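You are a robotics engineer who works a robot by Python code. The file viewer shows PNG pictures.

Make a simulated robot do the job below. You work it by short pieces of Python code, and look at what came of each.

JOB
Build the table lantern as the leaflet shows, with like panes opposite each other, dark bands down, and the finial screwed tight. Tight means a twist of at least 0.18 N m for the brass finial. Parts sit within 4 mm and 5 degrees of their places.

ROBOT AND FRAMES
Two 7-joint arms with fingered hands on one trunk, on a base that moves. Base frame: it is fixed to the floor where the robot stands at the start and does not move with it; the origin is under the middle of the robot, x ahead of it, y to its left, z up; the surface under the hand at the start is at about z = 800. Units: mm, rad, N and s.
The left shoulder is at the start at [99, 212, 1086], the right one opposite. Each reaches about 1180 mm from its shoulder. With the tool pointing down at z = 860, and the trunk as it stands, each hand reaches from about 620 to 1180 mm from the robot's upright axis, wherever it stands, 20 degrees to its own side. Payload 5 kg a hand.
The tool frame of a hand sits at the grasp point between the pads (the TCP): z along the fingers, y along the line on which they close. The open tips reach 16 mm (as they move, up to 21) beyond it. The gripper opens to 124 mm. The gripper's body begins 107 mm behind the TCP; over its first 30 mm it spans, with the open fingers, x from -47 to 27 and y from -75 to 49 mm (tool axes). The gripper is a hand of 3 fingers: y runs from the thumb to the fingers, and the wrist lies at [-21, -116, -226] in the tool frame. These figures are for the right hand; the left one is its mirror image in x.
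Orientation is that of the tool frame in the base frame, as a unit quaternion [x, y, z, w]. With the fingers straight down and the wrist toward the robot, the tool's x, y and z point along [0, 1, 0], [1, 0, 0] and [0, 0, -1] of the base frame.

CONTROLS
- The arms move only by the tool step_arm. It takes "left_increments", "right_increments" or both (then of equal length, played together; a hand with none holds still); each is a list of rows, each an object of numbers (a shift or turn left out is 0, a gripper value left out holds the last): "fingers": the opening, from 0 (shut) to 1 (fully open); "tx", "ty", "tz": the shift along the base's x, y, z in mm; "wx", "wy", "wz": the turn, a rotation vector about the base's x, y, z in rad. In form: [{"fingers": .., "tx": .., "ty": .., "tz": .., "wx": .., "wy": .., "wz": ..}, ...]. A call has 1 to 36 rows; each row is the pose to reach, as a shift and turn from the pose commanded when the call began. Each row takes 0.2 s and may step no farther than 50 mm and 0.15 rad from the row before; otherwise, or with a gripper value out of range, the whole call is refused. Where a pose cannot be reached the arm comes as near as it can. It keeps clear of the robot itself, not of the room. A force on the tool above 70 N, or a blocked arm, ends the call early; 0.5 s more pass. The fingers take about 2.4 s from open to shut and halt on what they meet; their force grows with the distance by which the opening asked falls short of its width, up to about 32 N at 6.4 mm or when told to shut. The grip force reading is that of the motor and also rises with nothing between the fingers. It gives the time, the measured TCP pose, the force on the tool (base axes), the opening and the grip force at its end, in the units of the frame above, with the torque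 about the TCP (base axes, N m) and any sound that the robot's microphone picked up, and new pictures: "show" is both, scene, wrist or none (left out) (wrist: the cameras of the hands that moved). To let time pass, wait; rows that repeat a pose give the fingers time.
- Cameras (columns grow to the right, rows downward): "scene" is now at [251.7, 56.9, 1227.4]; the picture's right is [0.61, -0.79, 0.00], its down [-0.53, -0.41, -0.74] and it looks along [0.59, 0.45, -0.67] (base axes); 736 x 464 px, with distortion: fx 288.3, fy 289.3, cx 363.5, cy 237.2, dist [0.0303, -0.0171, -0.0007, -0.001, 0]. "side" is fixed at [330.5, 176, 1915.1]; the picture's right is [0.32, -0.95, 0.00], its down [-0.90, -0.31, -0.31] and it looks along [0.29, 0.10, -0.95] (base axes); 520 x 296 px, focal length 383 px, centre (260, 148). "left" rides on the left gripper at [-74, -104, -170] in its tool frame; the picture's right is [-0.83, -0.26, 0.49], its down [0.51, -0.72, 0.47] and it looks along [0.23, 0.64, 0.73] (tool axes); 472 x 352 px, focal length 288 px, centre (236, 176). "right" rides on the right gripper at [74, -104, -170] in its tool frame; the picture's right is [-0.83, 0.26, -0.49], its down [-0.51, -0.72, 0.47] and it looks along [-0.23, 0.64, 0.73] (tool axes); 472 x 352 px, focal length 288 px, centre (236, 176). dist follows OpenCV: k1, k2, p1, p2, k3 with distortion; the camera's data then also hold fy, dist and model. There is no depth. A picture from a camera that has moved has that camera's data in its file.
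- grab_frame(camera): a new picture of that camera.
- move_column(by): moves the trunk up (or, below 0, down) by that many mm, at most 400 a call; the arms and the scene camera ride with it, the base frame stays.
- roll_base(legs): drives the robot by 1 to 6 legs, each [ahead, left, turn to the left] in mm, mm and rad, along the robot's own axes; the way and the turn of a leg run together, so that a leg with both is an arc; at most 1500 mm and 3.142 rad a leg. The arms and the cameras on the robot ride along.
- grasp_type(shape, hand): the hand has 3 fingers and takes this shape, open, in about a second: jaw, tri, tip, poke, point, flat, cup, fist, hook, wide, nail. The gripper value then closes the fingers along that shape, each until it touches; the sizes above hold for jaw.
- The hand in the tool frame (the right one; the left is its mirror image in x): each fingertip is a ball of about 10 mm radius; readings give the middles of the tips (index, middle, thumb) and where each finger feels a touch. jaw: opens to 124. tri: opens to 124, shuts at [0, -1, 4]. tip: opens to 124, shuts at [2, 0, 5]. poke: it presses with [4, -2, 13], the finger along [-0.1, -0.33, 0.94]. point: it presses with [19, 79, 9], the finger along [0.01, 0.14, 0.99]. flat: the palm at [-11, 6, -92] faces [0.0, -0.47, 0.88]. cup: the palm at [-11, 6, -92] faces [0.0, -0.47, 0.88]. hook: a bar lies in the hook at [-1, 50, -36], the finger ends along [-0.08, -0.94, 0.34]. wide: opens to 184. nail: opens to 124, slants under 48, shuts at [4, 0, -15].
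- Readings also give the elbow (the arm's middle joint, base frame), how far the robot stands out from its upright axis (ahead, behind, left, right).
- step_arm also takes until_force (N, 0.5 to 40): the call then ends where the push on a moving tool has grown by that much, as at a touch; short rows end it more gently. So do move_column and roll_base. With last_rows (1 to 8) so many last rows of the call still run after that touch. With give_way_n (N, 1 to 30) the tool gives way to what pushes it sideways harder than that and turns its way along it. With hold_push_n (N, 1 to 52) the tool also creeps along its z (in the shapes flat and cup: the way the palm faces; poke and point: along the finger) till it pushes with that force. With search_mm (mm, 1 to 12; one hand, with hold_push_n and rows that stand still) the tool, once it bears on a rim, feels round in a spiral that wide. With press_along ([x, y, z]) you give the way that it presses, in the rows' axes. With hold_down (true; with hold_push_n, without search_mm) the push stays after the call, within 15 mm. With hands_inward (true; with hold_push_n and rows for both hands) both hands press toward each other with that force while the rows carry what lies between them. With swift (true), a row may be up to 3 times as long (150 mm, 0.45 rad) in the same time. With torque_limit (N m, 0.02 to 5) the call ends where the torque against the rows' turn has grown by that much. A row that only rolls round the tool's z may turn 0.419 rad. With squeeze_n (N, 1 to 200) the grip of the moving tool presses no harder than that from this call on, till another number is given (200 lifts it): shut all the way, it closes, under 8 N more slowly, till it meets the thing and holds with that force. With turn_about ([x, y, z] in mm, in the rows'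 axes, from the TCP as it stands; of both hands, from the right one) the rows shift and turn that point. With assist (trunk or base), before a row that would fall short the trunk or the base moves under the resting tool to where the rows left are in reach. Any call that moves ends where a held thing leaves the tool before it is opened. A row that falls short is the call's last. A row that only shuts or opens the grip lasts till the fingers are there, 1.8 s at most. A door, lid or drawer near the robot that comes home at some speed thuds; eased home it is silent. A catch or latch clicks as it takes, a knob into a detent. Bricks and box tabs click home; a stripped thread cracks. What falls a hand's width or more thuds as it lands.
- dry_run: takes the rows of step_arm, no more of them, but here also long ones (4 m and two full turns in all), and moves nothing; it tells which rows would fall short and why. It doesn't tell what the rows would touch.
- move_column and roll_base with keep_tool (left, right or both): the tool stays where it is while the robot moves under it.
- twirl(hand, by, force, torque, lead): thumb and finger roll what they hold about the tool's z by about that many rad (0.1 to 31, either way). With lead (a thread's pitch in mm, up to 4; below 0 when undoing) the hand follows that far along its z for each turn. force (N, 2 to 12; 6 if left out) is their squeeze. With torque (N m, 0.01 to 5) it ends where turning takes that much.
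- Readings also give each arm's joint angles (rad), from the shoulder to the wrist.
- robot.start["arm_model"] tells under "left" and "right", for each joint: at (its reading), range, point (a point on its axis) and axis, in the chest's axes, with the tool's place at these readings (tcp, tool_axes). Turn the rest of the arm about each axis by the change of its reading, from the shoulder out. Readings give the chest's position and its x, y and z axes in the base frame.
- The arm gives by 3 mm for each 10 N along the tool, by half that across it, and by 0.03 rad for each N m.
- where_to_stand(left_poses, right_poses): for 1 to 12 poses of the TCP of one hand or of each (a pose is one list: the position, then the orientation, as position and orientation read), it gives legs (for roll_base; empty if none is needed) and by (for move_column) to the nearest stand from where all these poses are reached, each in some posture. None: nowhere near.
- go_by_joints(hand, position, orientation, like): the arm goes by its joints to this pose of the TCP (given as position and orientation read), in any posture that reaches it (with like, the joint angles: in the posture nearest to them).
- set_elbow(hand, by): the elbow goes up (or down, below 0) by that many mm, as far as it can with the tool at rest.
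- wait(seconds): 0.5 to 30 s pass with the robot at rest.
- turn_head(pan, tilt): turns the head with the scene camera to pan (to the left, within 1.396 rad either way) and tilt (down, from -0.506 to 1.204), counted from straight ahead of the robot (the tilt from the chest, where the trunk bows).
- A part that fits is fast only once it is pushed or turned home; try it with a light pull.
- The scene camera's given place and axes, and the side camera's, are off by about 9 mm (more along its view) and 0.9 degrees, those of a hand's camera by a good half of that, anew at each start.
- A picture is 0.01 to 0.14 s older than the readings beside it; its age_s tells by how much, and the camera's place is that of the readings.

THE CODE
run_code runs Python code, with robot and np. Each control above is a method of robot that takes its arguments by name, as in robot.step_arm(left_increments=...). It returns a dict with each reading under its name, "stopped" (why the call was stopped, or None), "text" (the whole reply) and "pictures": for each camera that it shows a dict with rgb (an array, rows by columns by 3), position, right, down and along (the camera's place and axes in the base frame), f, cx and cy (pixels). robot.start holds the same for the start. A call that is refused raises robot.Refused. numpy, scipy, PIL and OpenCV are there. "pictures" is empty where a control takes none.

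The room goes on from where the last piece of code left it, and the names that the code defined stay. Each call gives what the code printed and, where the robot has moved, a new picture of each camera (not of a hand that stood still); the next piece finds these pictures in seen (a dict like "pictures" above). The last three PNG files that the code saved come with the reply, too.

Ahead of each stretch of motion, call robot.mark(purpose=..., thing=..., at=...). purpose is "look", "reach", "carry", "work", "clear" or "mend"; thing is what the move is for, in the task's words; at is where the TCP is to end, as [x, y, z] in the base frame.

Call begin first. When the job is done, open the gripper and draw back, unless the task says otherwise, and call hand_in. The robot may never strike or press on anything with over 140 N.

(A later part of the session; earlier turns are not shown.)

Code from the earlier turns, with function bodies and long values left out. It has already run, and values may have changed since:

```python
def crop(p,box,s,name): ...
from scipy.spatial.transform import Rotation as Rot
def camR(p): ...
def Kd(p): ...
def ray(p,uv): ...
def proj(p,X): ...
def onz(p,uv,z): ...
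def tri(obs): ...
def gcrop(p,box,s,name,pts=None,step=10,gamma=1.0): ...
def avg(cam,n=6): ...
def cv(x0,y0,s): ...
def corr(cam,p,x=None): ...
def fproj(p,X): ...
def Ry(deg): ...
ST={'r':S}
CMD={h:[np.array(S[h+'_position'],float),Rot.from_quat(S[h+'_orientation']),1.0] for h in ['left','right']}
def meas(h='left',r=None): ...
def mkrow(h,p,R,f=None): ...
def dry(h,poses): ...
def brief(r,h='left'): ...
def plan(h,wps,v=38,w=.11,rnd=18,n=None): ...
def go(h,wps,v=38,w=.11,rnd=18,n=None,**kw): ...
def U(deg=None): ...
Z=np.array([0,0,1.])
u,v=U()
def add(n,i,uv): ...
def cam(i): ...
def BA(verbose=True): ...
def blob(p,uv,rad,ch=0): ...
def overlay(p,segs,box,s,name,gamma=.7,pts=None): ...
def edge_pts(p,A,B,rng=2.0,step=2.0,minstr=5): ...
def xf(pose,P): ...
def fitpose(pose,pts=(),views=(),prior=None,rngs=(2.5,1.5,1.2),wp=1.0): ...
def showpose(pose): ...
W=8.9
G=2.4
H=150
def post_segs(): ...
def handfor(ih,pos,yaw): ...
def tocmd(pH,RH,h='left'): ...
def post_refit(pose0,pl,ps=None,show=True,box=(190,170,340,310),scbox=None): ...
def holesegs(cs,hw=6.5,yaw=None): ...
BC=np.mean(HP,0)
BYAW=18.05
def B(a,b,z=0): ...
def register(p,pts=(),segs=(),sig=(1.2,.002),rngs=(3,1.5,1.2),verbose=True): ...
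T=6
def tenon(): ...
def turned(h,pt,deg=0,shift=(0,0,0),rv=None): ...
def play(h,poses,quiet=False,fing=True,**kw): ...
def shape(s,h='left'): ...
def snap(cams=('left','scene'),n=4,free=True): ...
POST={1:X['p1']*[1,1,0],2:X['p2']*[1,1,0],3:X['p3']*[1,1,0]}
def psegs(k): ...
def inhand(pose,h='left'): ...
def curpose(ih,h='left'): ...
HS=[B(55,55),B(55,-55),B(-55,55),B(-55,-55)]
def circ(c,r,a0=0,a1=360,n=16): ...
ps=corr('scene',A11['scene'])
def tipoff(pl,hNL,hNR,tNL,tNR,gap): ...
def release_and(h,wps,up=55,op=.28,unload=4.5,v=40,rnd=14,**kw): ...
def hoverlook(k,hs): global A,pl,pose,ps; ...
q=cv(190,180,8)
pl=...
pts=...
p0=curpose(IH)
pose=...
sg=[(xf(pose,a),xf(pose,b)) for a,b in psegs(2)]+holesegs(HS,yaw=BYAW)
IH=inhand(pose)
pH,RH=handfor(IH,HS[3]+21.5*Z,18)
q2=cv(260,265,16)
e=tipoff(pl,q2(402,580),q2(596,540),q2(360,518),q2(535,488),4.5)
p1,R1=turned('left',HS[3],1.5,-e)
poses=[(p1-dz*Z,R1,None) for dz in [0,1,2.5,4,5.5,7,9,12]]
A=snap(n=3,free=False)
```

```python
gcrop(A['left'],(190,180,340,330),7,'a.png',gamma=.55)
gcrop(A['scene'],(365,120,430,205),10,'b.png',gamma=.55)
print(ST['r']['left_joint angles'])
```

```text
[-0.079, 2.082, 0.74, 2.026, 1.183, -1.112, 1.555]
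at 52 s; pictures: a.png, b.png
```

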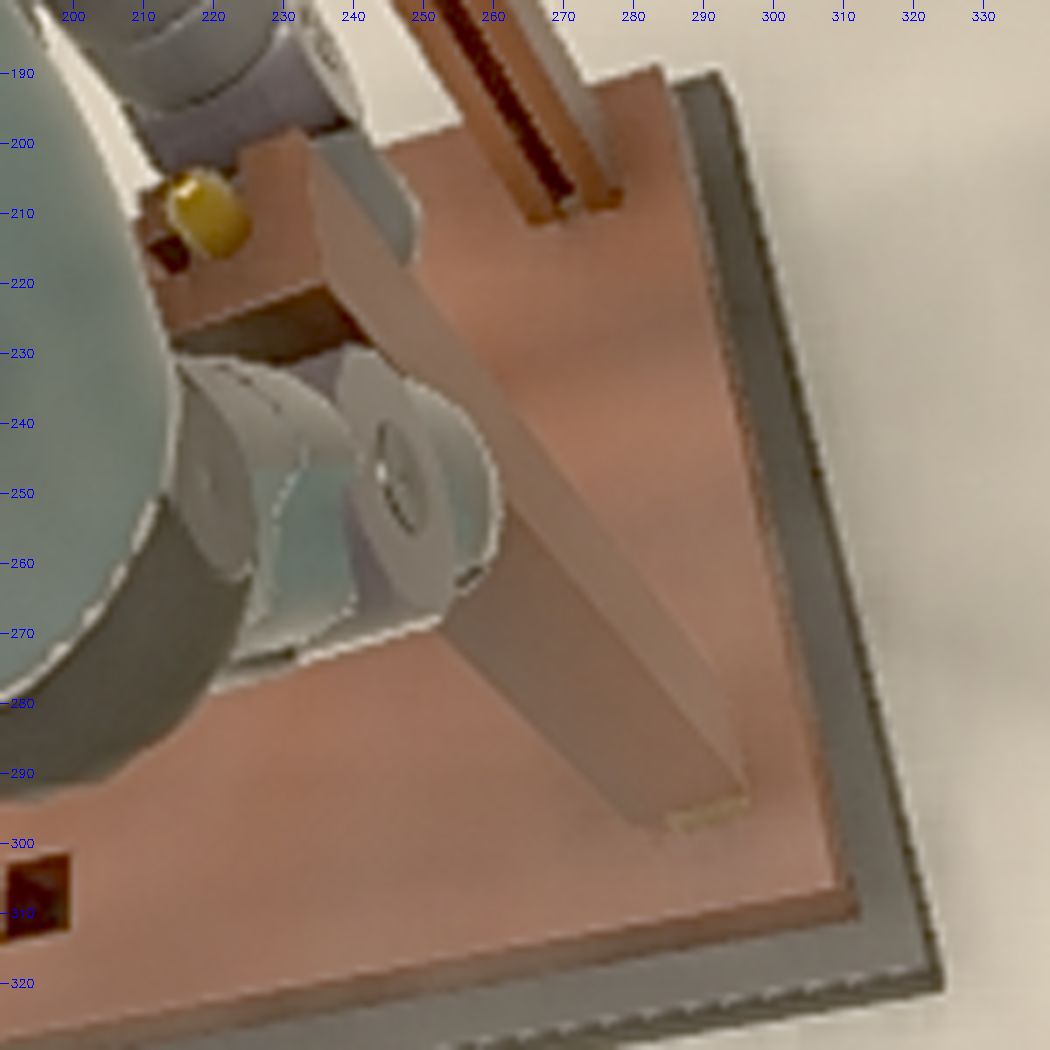

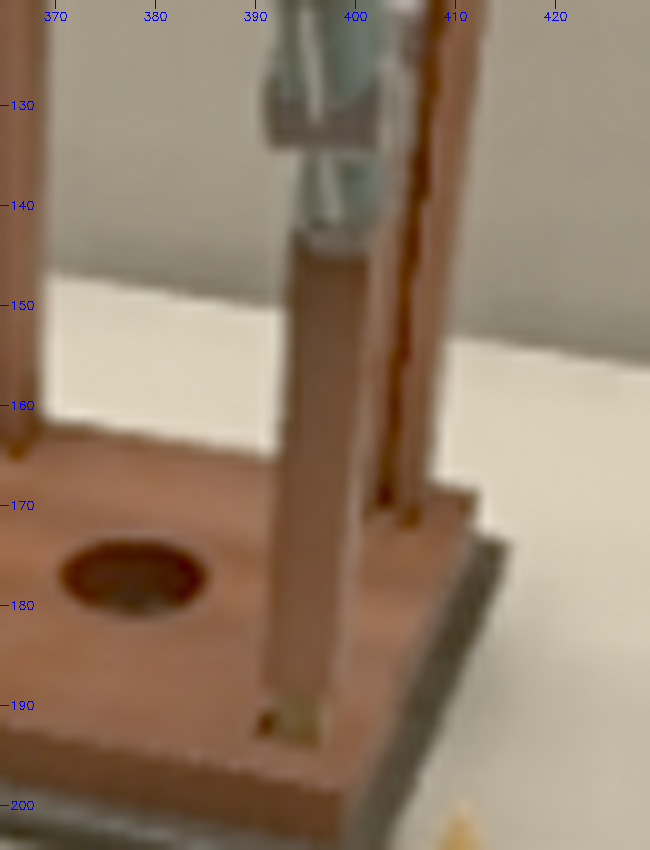

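```python
q=cv(190,180,7); q2=cv(260,265,16); pl=corr('left',A['left']); ps=corr('scene',A['scene'])
pl=register(pl,[(B(-75.5,-75.2),q2(795,672)),(B(74.6,-75.2),q(659,64)),(B(-48.5,48.5),q(70,852)),(B(-61.5,48.5),q(71,930))],[(B(-75.6,40),B(-75.6,-60))])
pts=[(pl,(W,-W,H),q(301,128)),(pl,(-W,-W,H),q(324,283)),(pl,(W,-G,H),q(238,150)),(pl,(-W,W,0),q2(325,527)),(pl,(-W,-W,0),q2(585,442))]
p0=curpose(IH); p0[2]=BC[2]+17
pose=fitpose(p0,pts,prior=lambda x:(x[2]-p0[2])*1)
pose=fitpose(pose,pts,[(pl,[((W,-W,5),(W,-W,105)),((-W,-W,5),(-W,-W,80)),((-W,W,5),(-W,W,55)),((-W,-W,H),(-W,4,H))])],prior=lambda x:(x[2]-p0[2])*1); showpose(pose)
tip=xf(pose,(0,0,-17))-HS[3]; print('tip-model hole',tip@u,tip@v,tip[2], 'in hand',inhand(pose)[0],IH[0])
def tenon(): 
    k_=[(T,T),(T,-T),(-T,-T),(-T,T)]; return [((*k_[i],-17),(*k_[(i+1)%4],-17)) for i in range(4)]
sg=[(xf(pose,a),xf(pose,b)) for a,b in psegs(2)]+holesegs(HS,yaw=BYAW)+holesegs([BC],75.2,BYAW)
overlay(pl,sg,(190,180,340,330),7,'a.png',gamma=.55); overlay(ps,sg,(375,160,415,205),18,'b.png',gamma=.55)
```

```text
register [-1.03  0.57  1.99] [ 0.55  0.55 -0.12] rms 0.14
fit rms 0.19 n 11
fit rms 0.11 n 77
origin [762.82 354.85 851.6 ] yaw 23.4 axis (deg) [-0.1   0.41]
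tip-model hole -2.2941134122471523 -3.926100917774813 -0.14540397538200978 in hand [ 19.46  -8.27 127.03] [ 21.77  -7.87 129.01]
at 52 s; pictures: a.png, b.png
```

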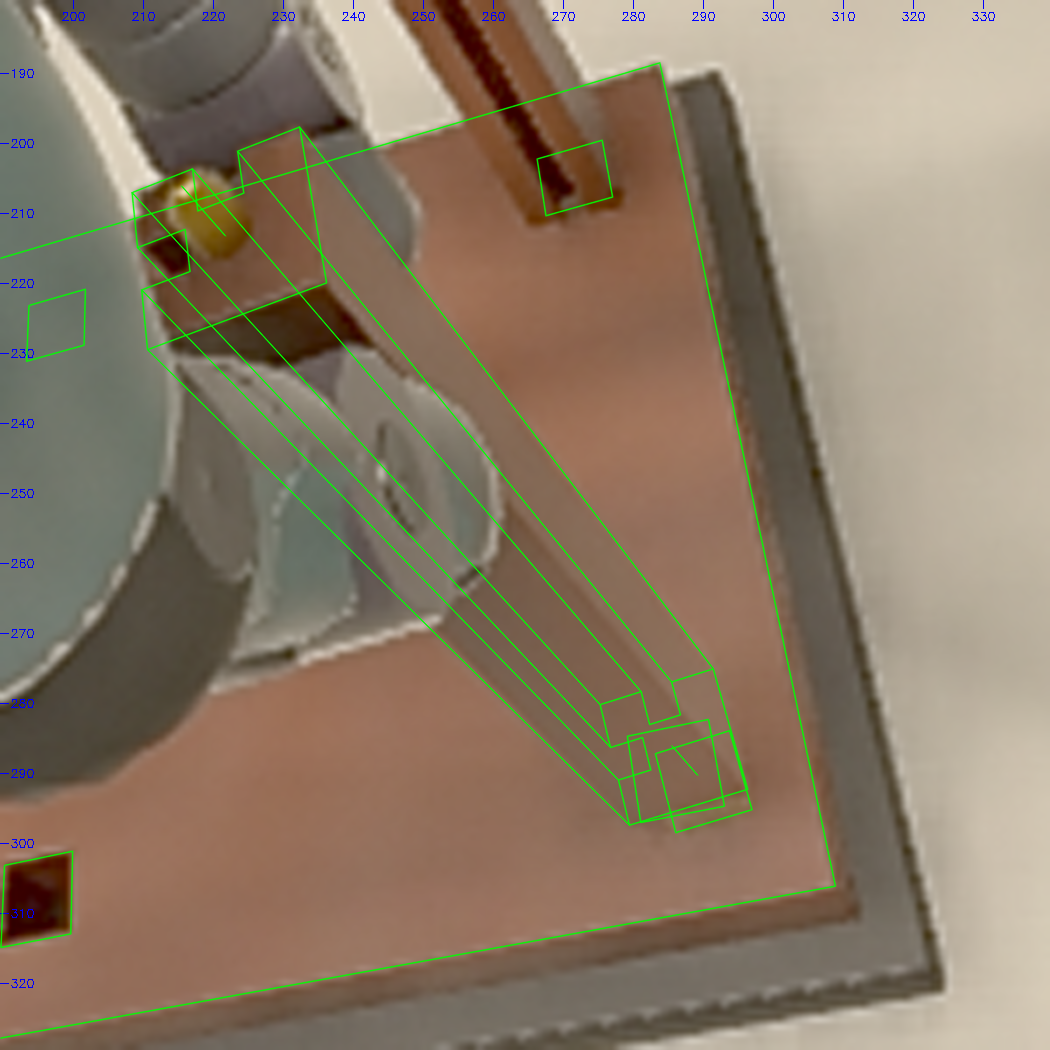

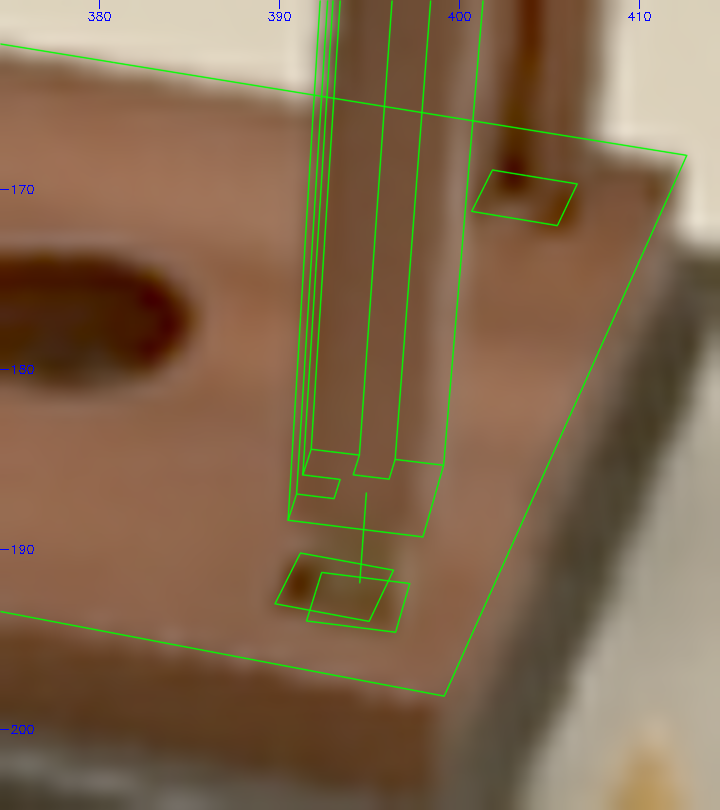

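```python
p1,R1=turned('left',xf(pose,(0,0,-17)),-5.0,2.3*u+3.9*v+2*Z)
r=play('left',[(CMD['left'][0]+2*Z,CMD['left'][1],None),(p1,R1,None)],fing=False)
A=snap(n=4); gcrop(A['left'],(260,265,320,320),16,'c.png',gamma=.55,step=5); gcrop(A['scene'],(375,160,415,205),18,'b.png',gamma=.55)
```

```text
t=53.2 stop=None left p=[764.8 358.6 982.9] yaw=24.0 z_axis=[0.121, -0.11, -0.987] F=[-0.4, -0.8, 0.0] T=[0.01, -0.01, 0.0] open=10.4 grip=24.8
    left_fingertips: [[-5.4, 14.4, 6.0], [12.6, -3.0, -72.0], [-3.3, -17.1, 2.7]]
    left_touch: [[-5.0, 8.9, 5.2], -, [-4.0, -9.2, 4.2]]
    left joints allow a turn about the tool's z of: [3.84, -2.094]
at 53 s; pictures: scene, left, side, c.png, b.png
```

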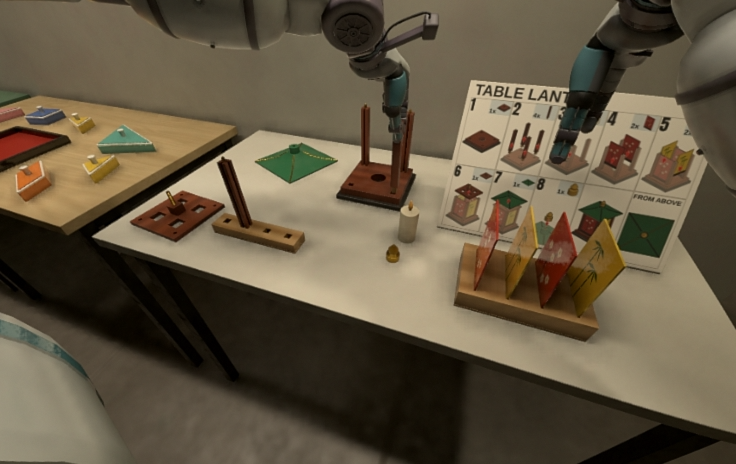

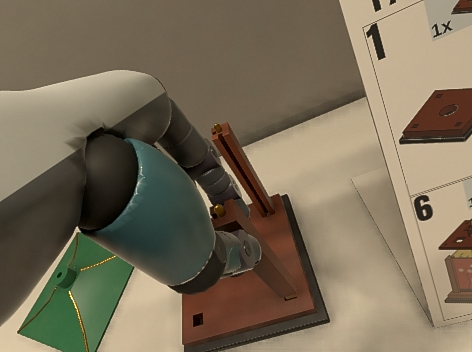

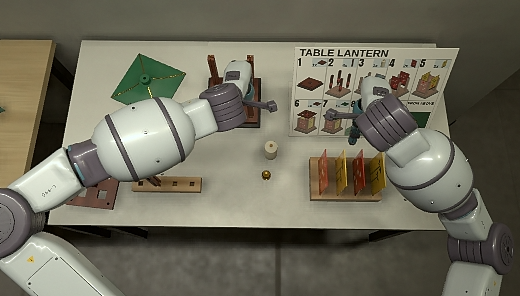

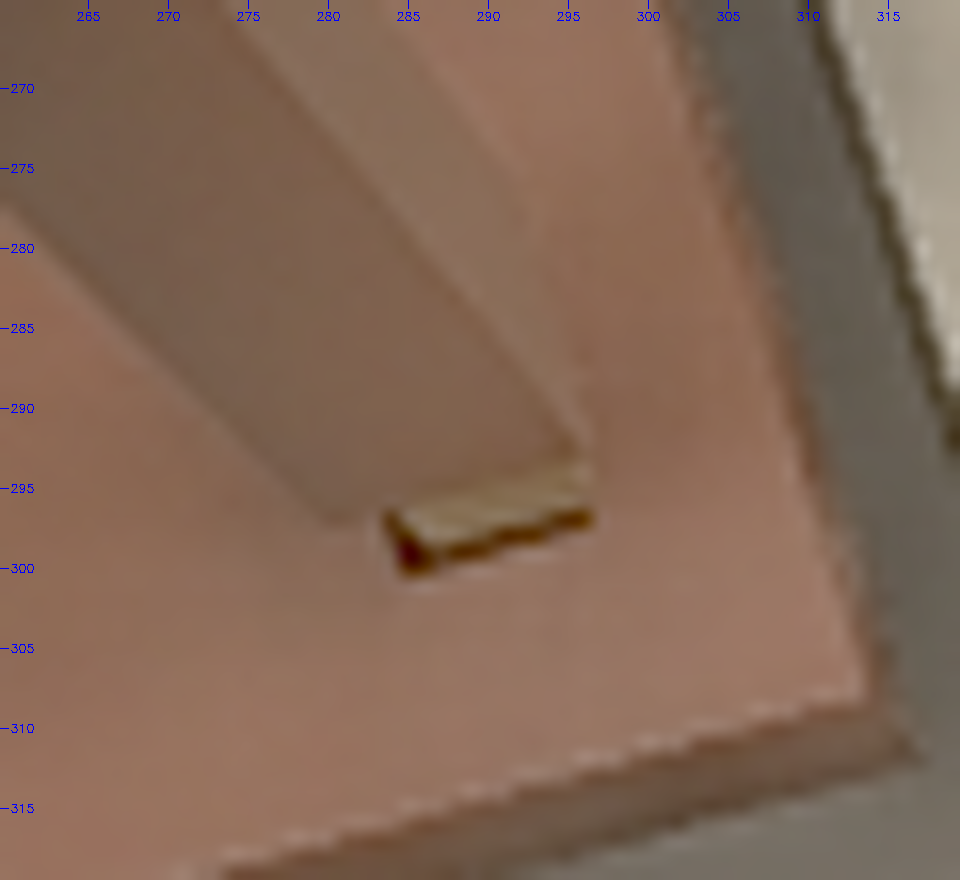

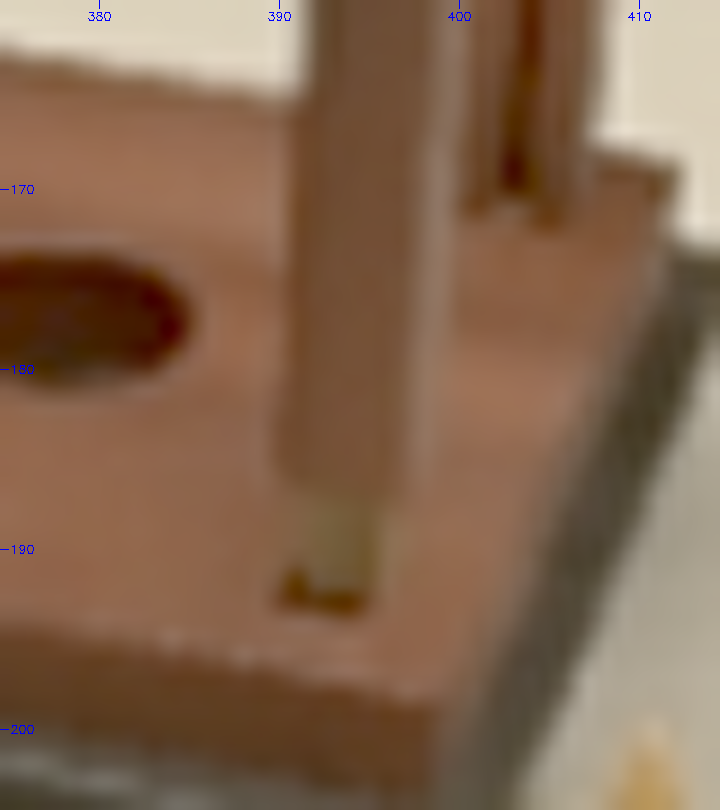

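```python
p1=CMD['left'][0]+1.25*v; R1=CMD['left'][1]
poses=[(p1-dz*Z,R1,None) for dz in [0,1,2,3.5,5,7,10,13,16,19,21,23]]
r=play('left',poses,fing=False,until_force=3)
print(p1,CMD['left'][0])
A=snap(n=3,free=False); gcrop(A['left'],(260,265,320,320),12,'c.png',gamma=.55,step=5); gcrop(A['scene'],(375,160,415,205),12,'b.png',gamma=.55)
```

```text
t=56.2 stop=stopped in row 12 (left hand): the force on the tool changed by as much as was asked; the commanded pose now lies on the row's line, as far along as the tool got left p=[763.5 361.4 963.6] yaw=24.0 z_axis=[0.12, -0.112, -0.986] F=[0.4, -0.3, 0.2] T=[-0.01, -0.04, -0.01] open=10.5 grip=24.7
    left_fingertips: [[-5.4, 14.4, 6.0], [12.6, -3.0, -72.0], [-4.3, -17.2, 3.2]]
    left_touch: [[-5.1, 7.9, 4.4], -, [-5.6, -9.2, 4.4]]
    left joints allow a turn about the tool's z of: [3.84, -2.094]
    stopped in row 12 (left hand): the force on the tool changed by as much as was asked; the commanded pose now lies on the row's line, as far along as the tool got
[763.61 360.29 982.38] [763.61 360.29 963.53]
at 56 s; pictures: scene, left, side, c.png, b.png
```

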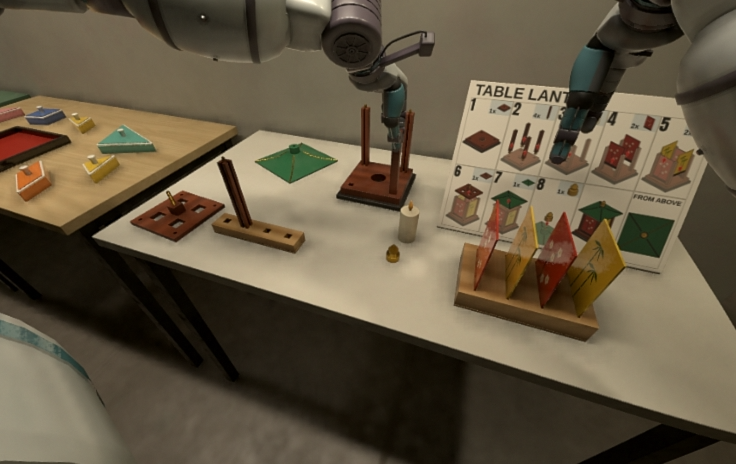

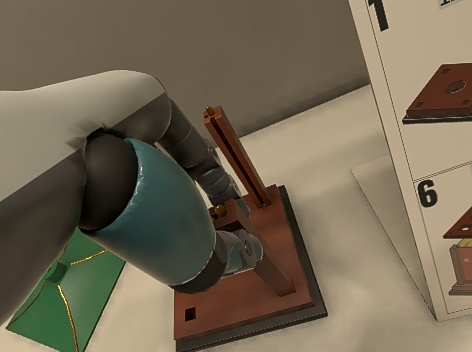

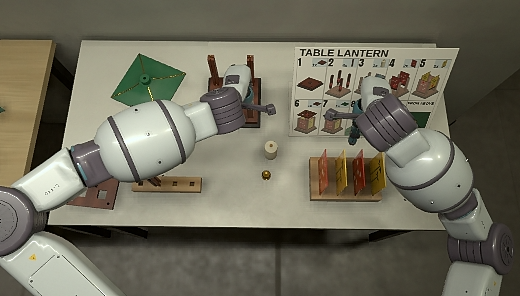

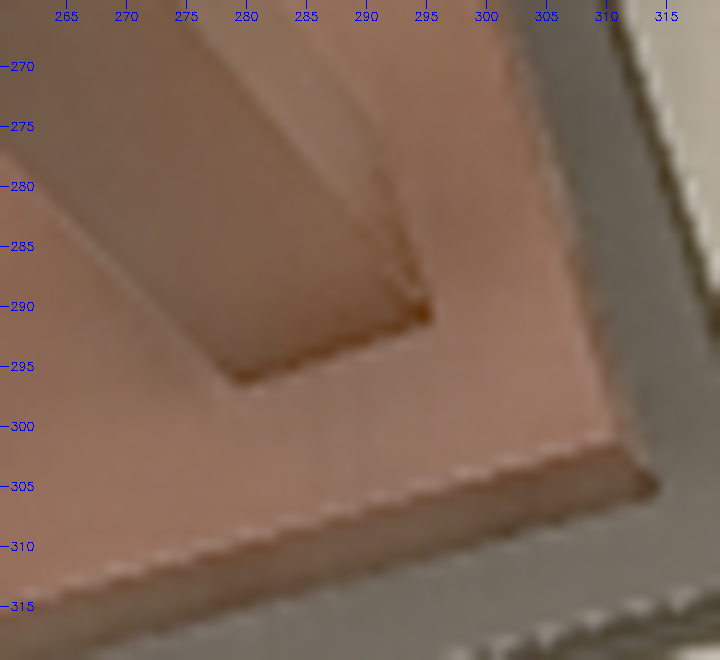

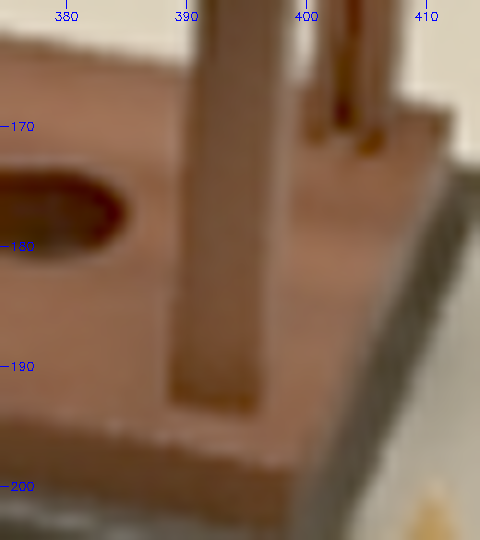

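```python
robot.mark(purpose='clear',thing='third post',at=[764,360,1030])
p,R=CMD['left'][0],CMD['left'][1]
play('left',[(p,R,.28)],quiet=True)
tgt=POST[2]+2.6*u-1.2*v+958.5*Z
robot.mark(purpose='reach',thing='fourth post',at=tgt.tolist())
r=go('left',[(p+72*Z,R,.28),(tgt+75*Z,Ry(-72),.28),(tgt,Ry(-72),.26)],v=38,w=.125,rnd=10)
A=snap(n=3); pl=corr('left',A['left']); A12=A
pose=np.r_[POST[2][:2],825.6,0,0,np.radians(18)]
overlay(pl,[(xf(pose,a),xf(pose,b)) for a,b in psegs(0)],(190,180,340,310),8,'a.png',gamma=.6)
```

```text
t=62.0 stop=None left p=[480.2 546.2 958.9] yaw=-71.8 z_axis=[-0.004, -0.003, -1.0] F=[-0.2, 0.5, 0.1] T=[0.02, 0.01, 0.0] open=33.1 grip=0.0
    left_fingertips: [[-0.9, 26.0, 5.5], [11.8, -5.2, -57.5], [0.3, -26.2, 2.1]]
    left joints allow a turn about the tool's z of: [2.094, -2.443]
at 62 s; pictures: scene, left, side, a.png
```

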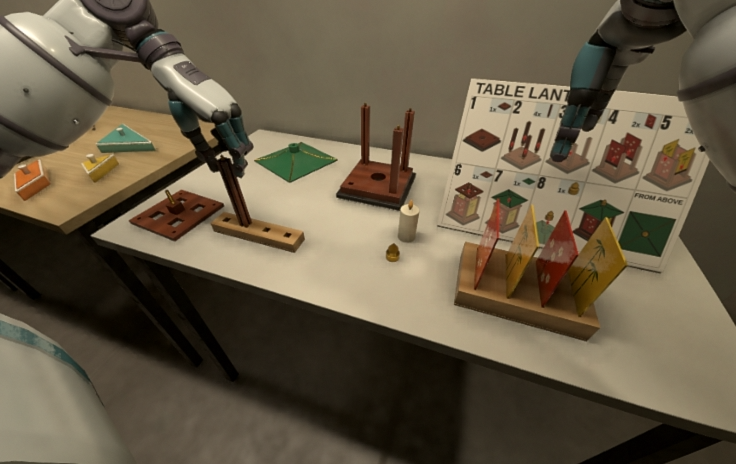

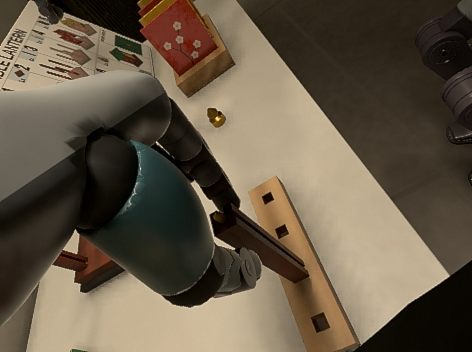

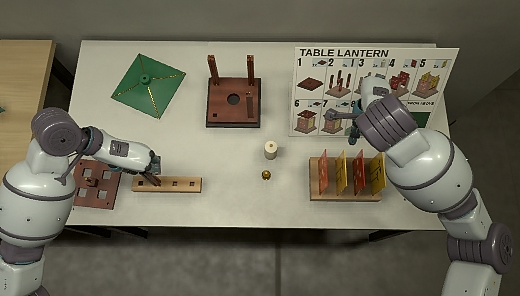

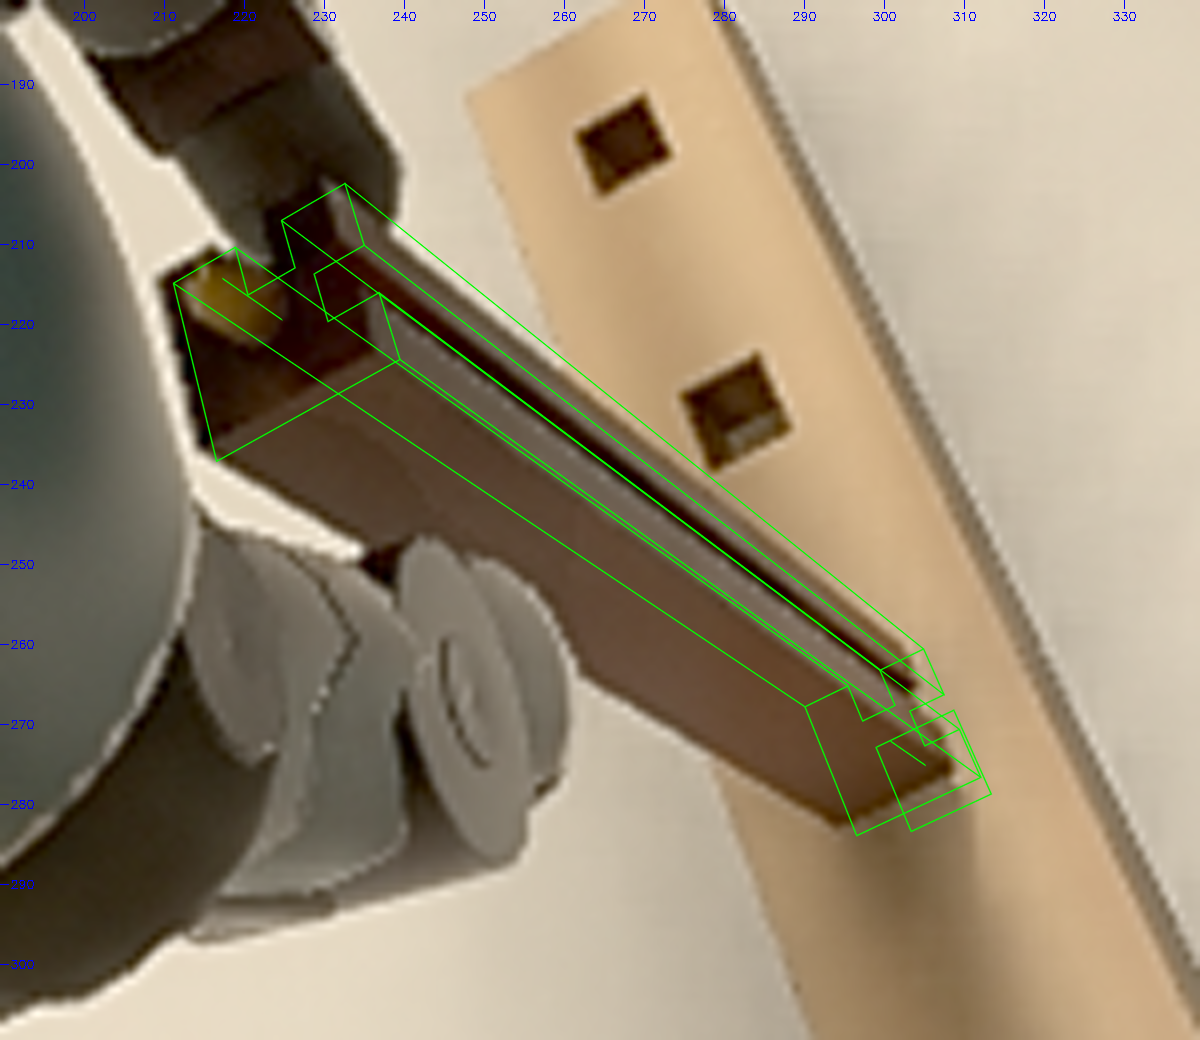

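```python
r=play('left',[(tgt,Ry(-72),0.0)],squeeze_n=25,quiet=True)
pH=HS[2]+(958.5-825.6+24)*Z+.5*v+2.5*u
robot.mark(purpose='carry',thing='fourth post',at=(pH-25*Z).tolist())
up=[(tgt+dz*Z,Ry(-72),None) for dz in [4,12,24]]
c0=CMD['left'][0].copy(); CMD['left'][0]=tgt+24*Z
rest=plan('left',[(tgt+50*Z+8*u,),(pH-30*u+15*v+14*Z,Ry(18)),(pH,Ry(18))],v=30,w=.12,rnd=10); CMD['left'][0]=c0
r=play('left',up+rest,fing=False)
IH=inhand(np.r_[HS[2]+24*Z,0,0,np.radians(18)])
hoverlook(1,HS[2])
```

```text
t=68.4 stop=None left p=[731.2 465.8 991.2] yaw=18.0 z_axis=[0.004, 0.002, -1.0] F=[0.1, -0.3, -0.4] T=[0.01, -0.01, 0.01] open=12.1 grip=24.5
    left_fingertips: [[-15.9, 10.2, 3.1], [11.9, -2.4, -70.8], [-2.5, -13.9, 2.3]]
    left_touch: [[-13.9, 8.0, 0.6], -, [-7.1, -7.2, 2.8]]
    left joints allow a turn about the tool's z of: [3.491, -2.443]
at 68 s; pictures: scene, left, side, a.png, b.png, c.png
```

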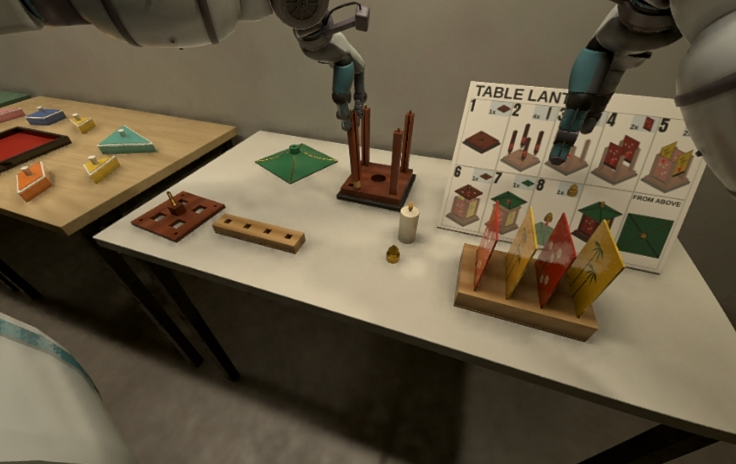

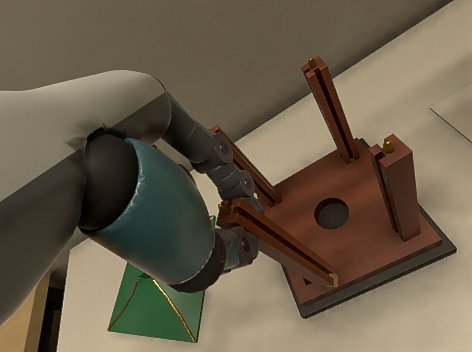

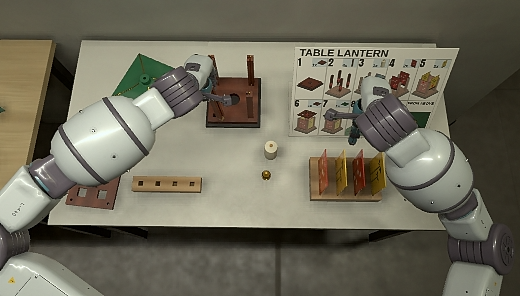

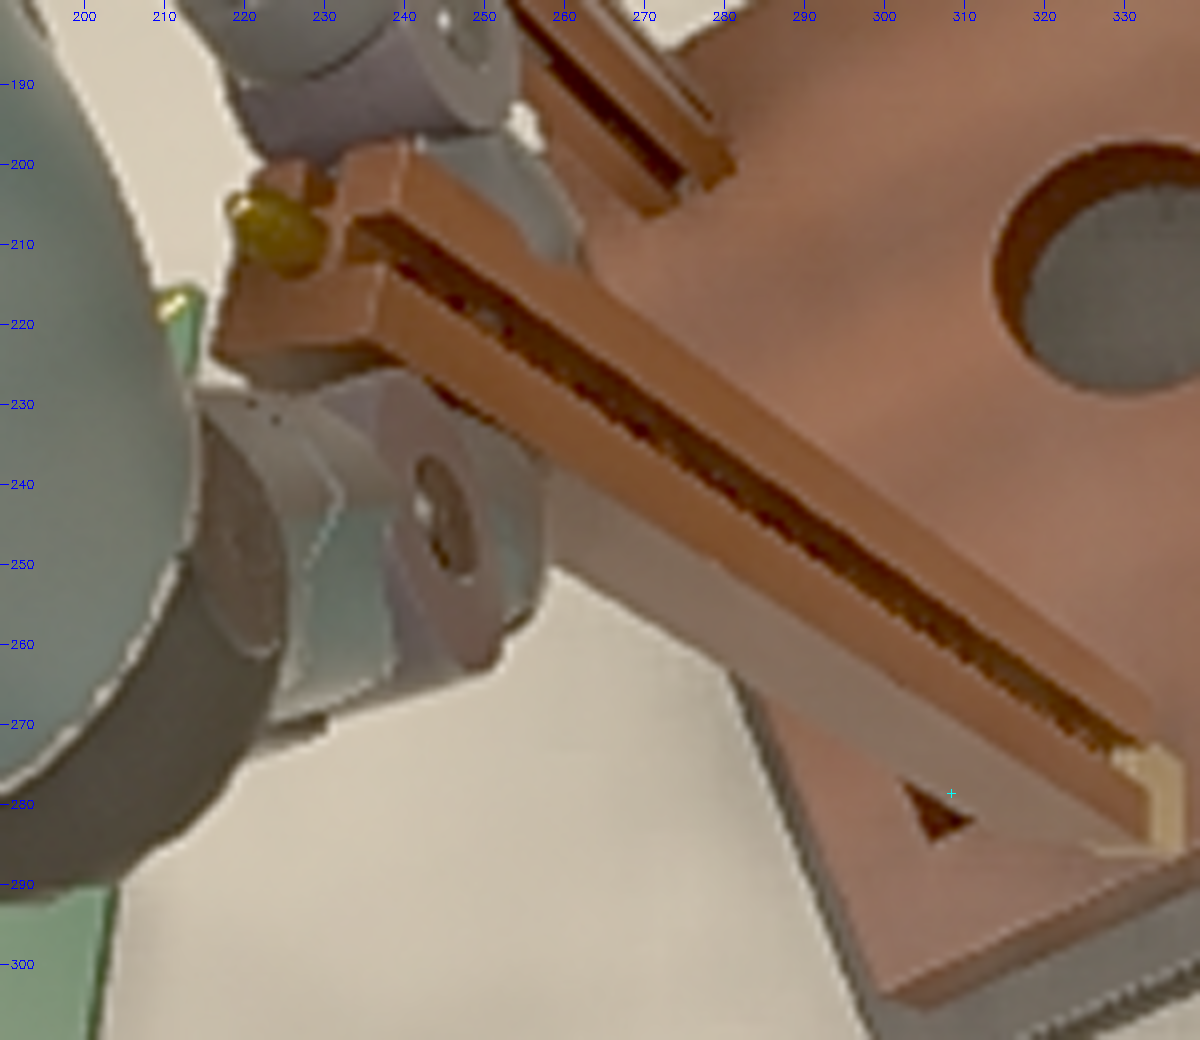

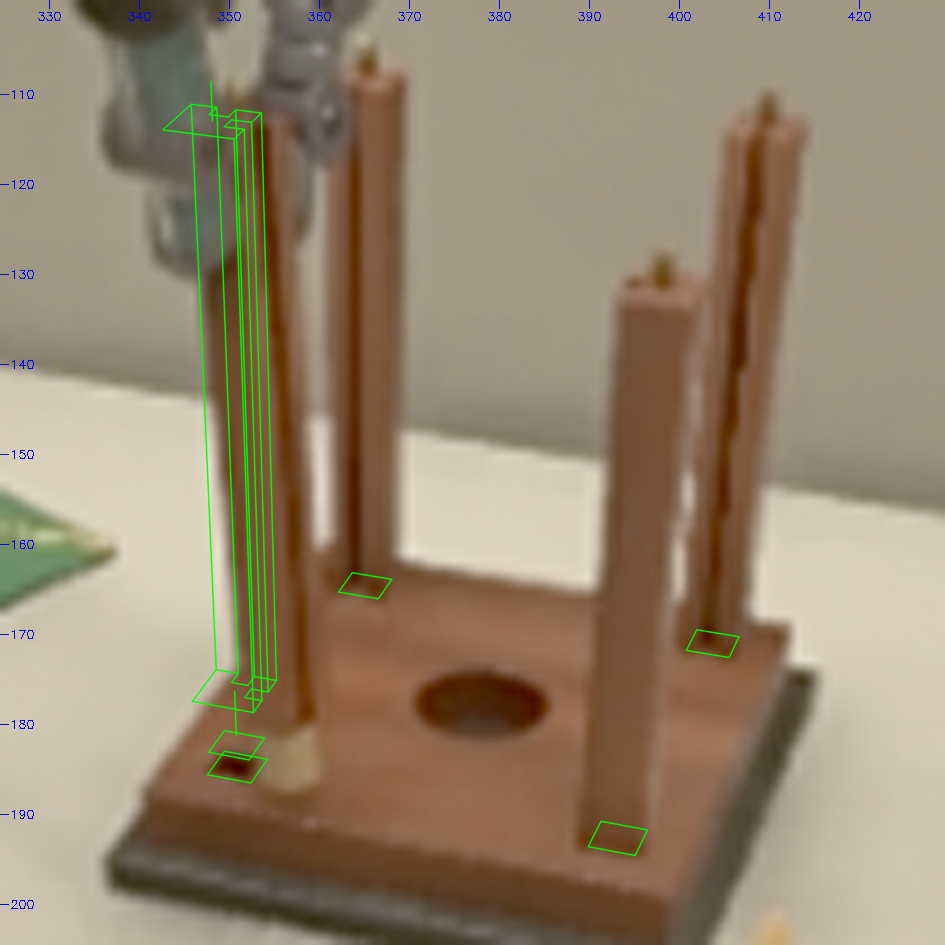

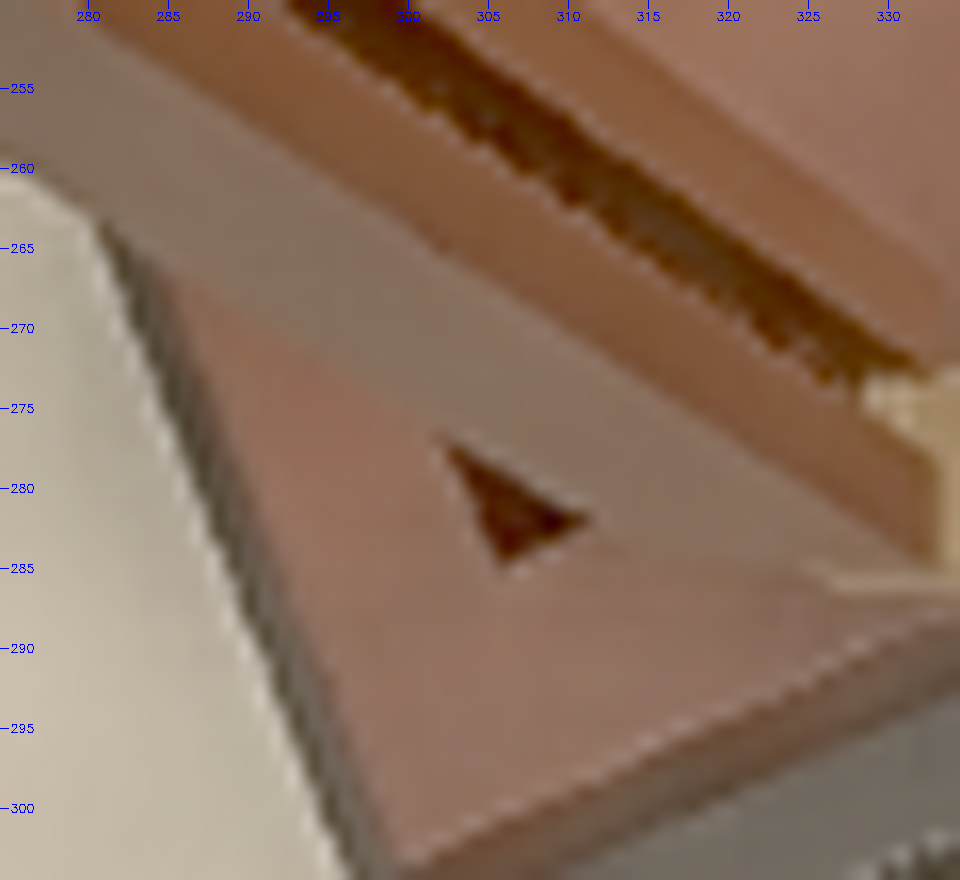

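```python
p1=CMD['left'][0]+2*Z+3*v; R1=CMD['left'][1]
r=play('left',[(CMD['left'][0]+(p1-CMD['left'][0])*t,R1,0.0) for t in [.2,.4,.6,.8,1]],squeeze_n=12)
hoverlook(1,HS[2])
```

```text
t=69.8 stop=None left p=[730.5 470.3 993. ] yaw=18.0 z_axis=[0.005, 0.004, -1.0] F=[0.5, -0.2, 0.0] T=[-0.03, -0.02, 0.02] open=13.0 grip=12.1
    left_fingertips: [[-3.1, 15.7, 4.7], [11.9, -2.4, -70.8], [-5.4, -16.2, 3.0]]
    left_touch: [[-2.9, 10.6, 4.4], -, [-4.3, -7.8, 3.1]]
    left joints allow a turn about the tool's z of: [3.491, -2.443]
at 70 s; pictures: scene, side, a.png, b.png, c.png
```

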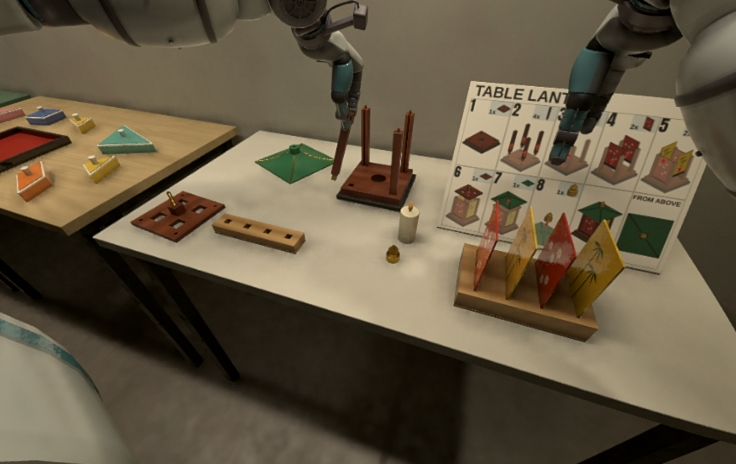

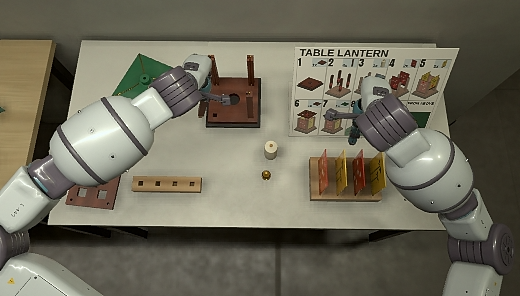

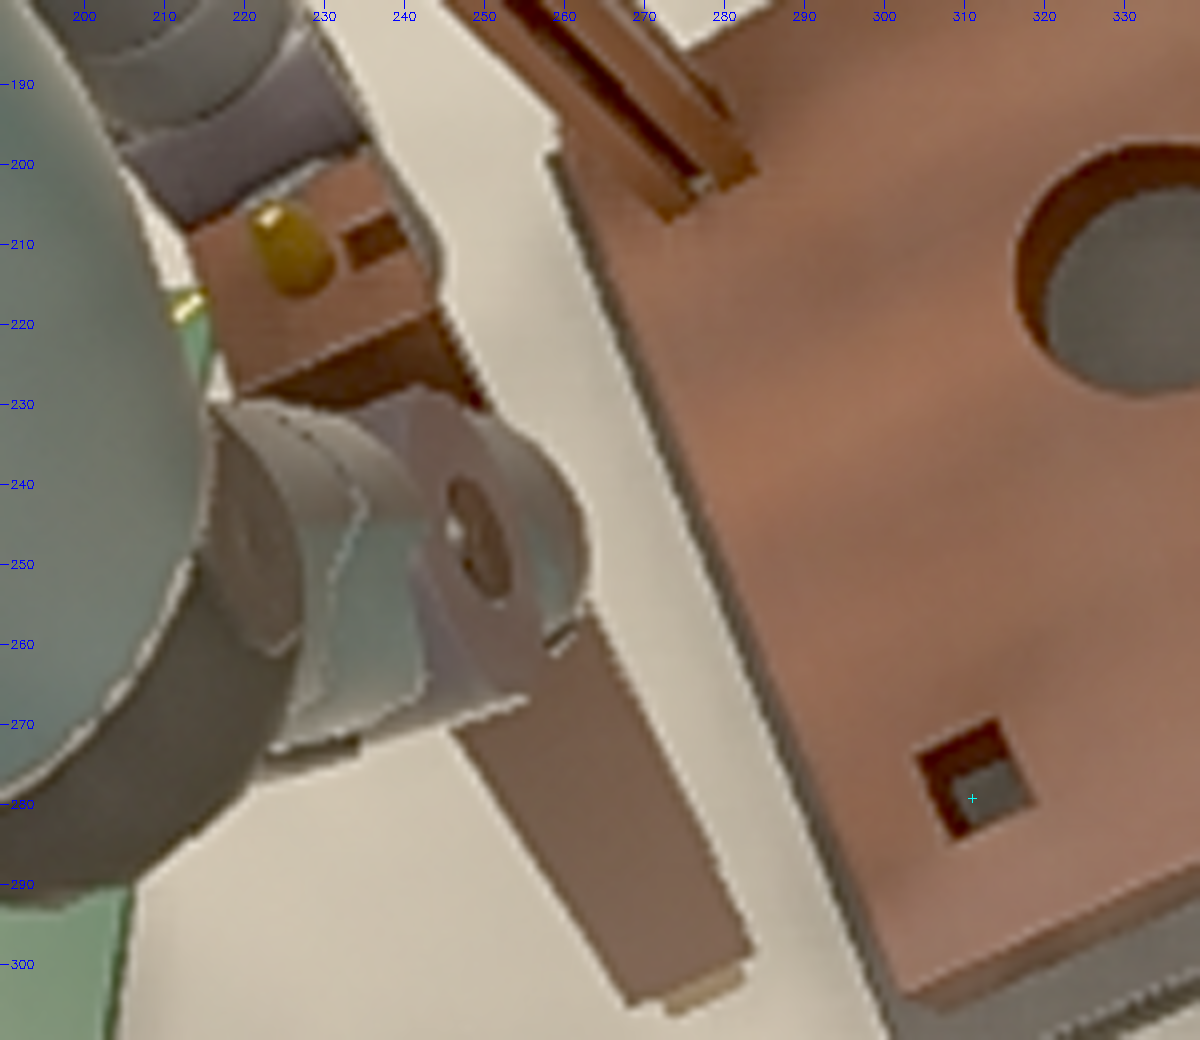

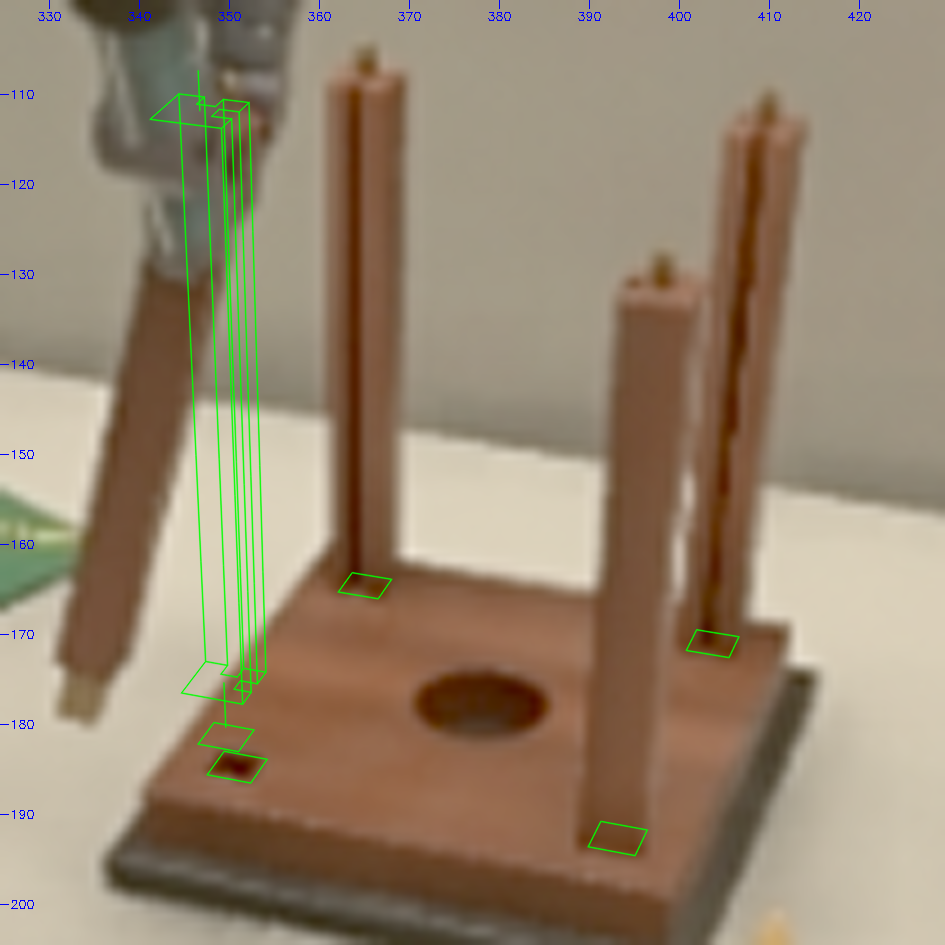

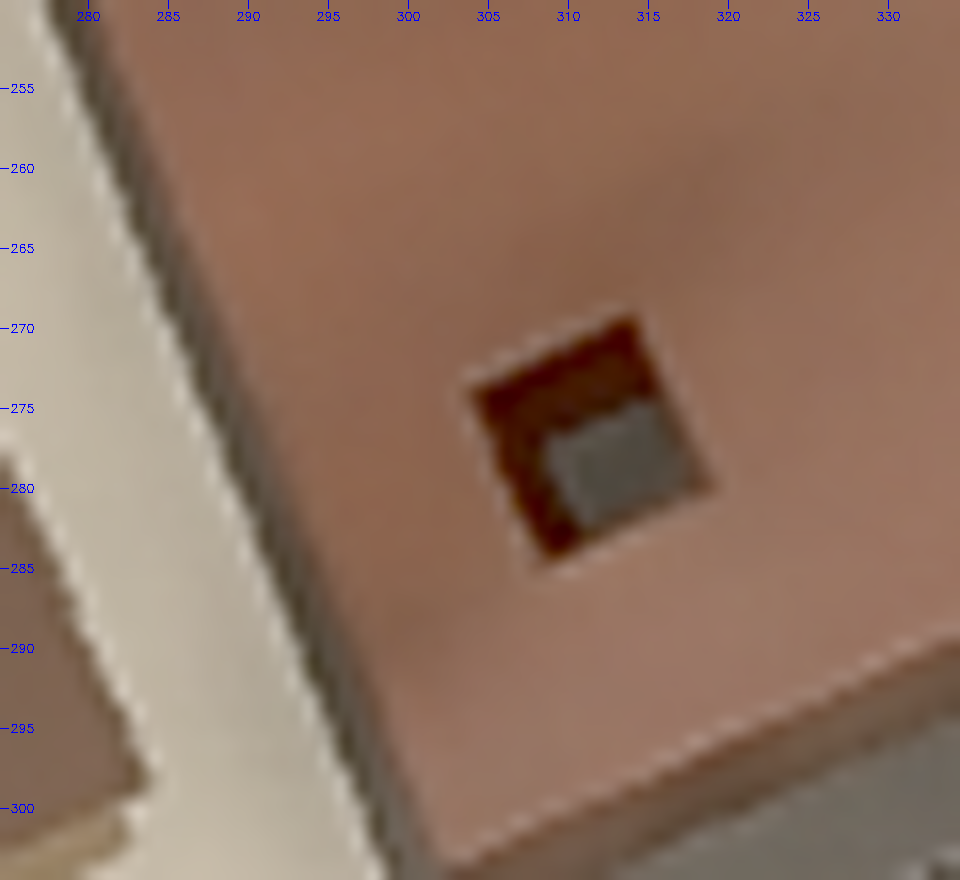

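```python
q=cv(190,180,8); q2=cv(275,250,16)
pl=register(corr('left',A['left']),[(B(-48.5,48.5),q2(636,309)),(B(-61.5,48.5),q2(720,487)),(B(-61.5,61.5),q2(549,571)),(B(-48.5,61.5),q2(464,390)),(B(-75.5,75),q2(440,868))],circ(B(0,0),19,0,360,12))
pts=[(pl,(W,-W,H),q(366,153)),(pl,(-W,-W,H),q(440,303)),(pl,(-W,W,H),q(236,398)),(pl,(W,W,H),q(186,232)),(pl,(-W,W,0),q(629,1008)),(pl,(-W,-W,0),q(756,954)),(ps,(0,0,-17),cv(325,100,9)(78,713))]
p0=curpose(IH); p0[:3]+=35*v; p0[3:]=(Rot.from_rotvec(.28*u)*Rot.from_euler('z',18,degrees=True)).as_rotvec()
pose=fitpose(p0,pts)
pose=fitpose(pose,pts,[(pl,[((-W,-W,5),(-W,-W,70)),((-W,W,5),(-W,W,55)),((-W,-W,H),(-W,W,H)),((-W,-W,0),(-W,W,0))]),(ps,[((-W,W,5),(-W,W,100)),((W,-W,5),(W,-W,100))])]); showpose(pose)
sg=[(xf(pose,a),xf(pose,b)) for a,b in psegs(1)]+holesegs(HS,yaw=BYAW)
overlay(pl,sg,(190,180,340,330),7,'a.png',gamma=.55); overlay(ps,sg,(320,100,380,205),9,'b.png',gamma=.55)
IH=inhand(pose); print(IH[0])
pH,RH=handfor(IH,HS[2]+21.5*Z,18); print(pH,CMD['left'][0])
dry('left',[(pH,RH),(pH-22*Z,RH)])
```

```text
register [0.2  2.61 2.43] [1.82 0.21 0.46] rms 0.39
fit rms 0.38 n 14
fit rms 0.22 n 98
origin [710.32 497.39 864.32] yaw 23.9 axis (deg) [  8.85 -12.66]
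[ 34.49 -10.57 129.33]
[729.72 463.9  990.51] [731.03 467.86 993.65]
every row is in reach
left fingertips at the last pose, as now bent (base frame): [[745.0, 464.0, 965.0], [714.0, 492.0, 1033.0], [715.0, 455.0, 965.0]]
at 70 s; pictures: scene, side, a.png, b.png
```

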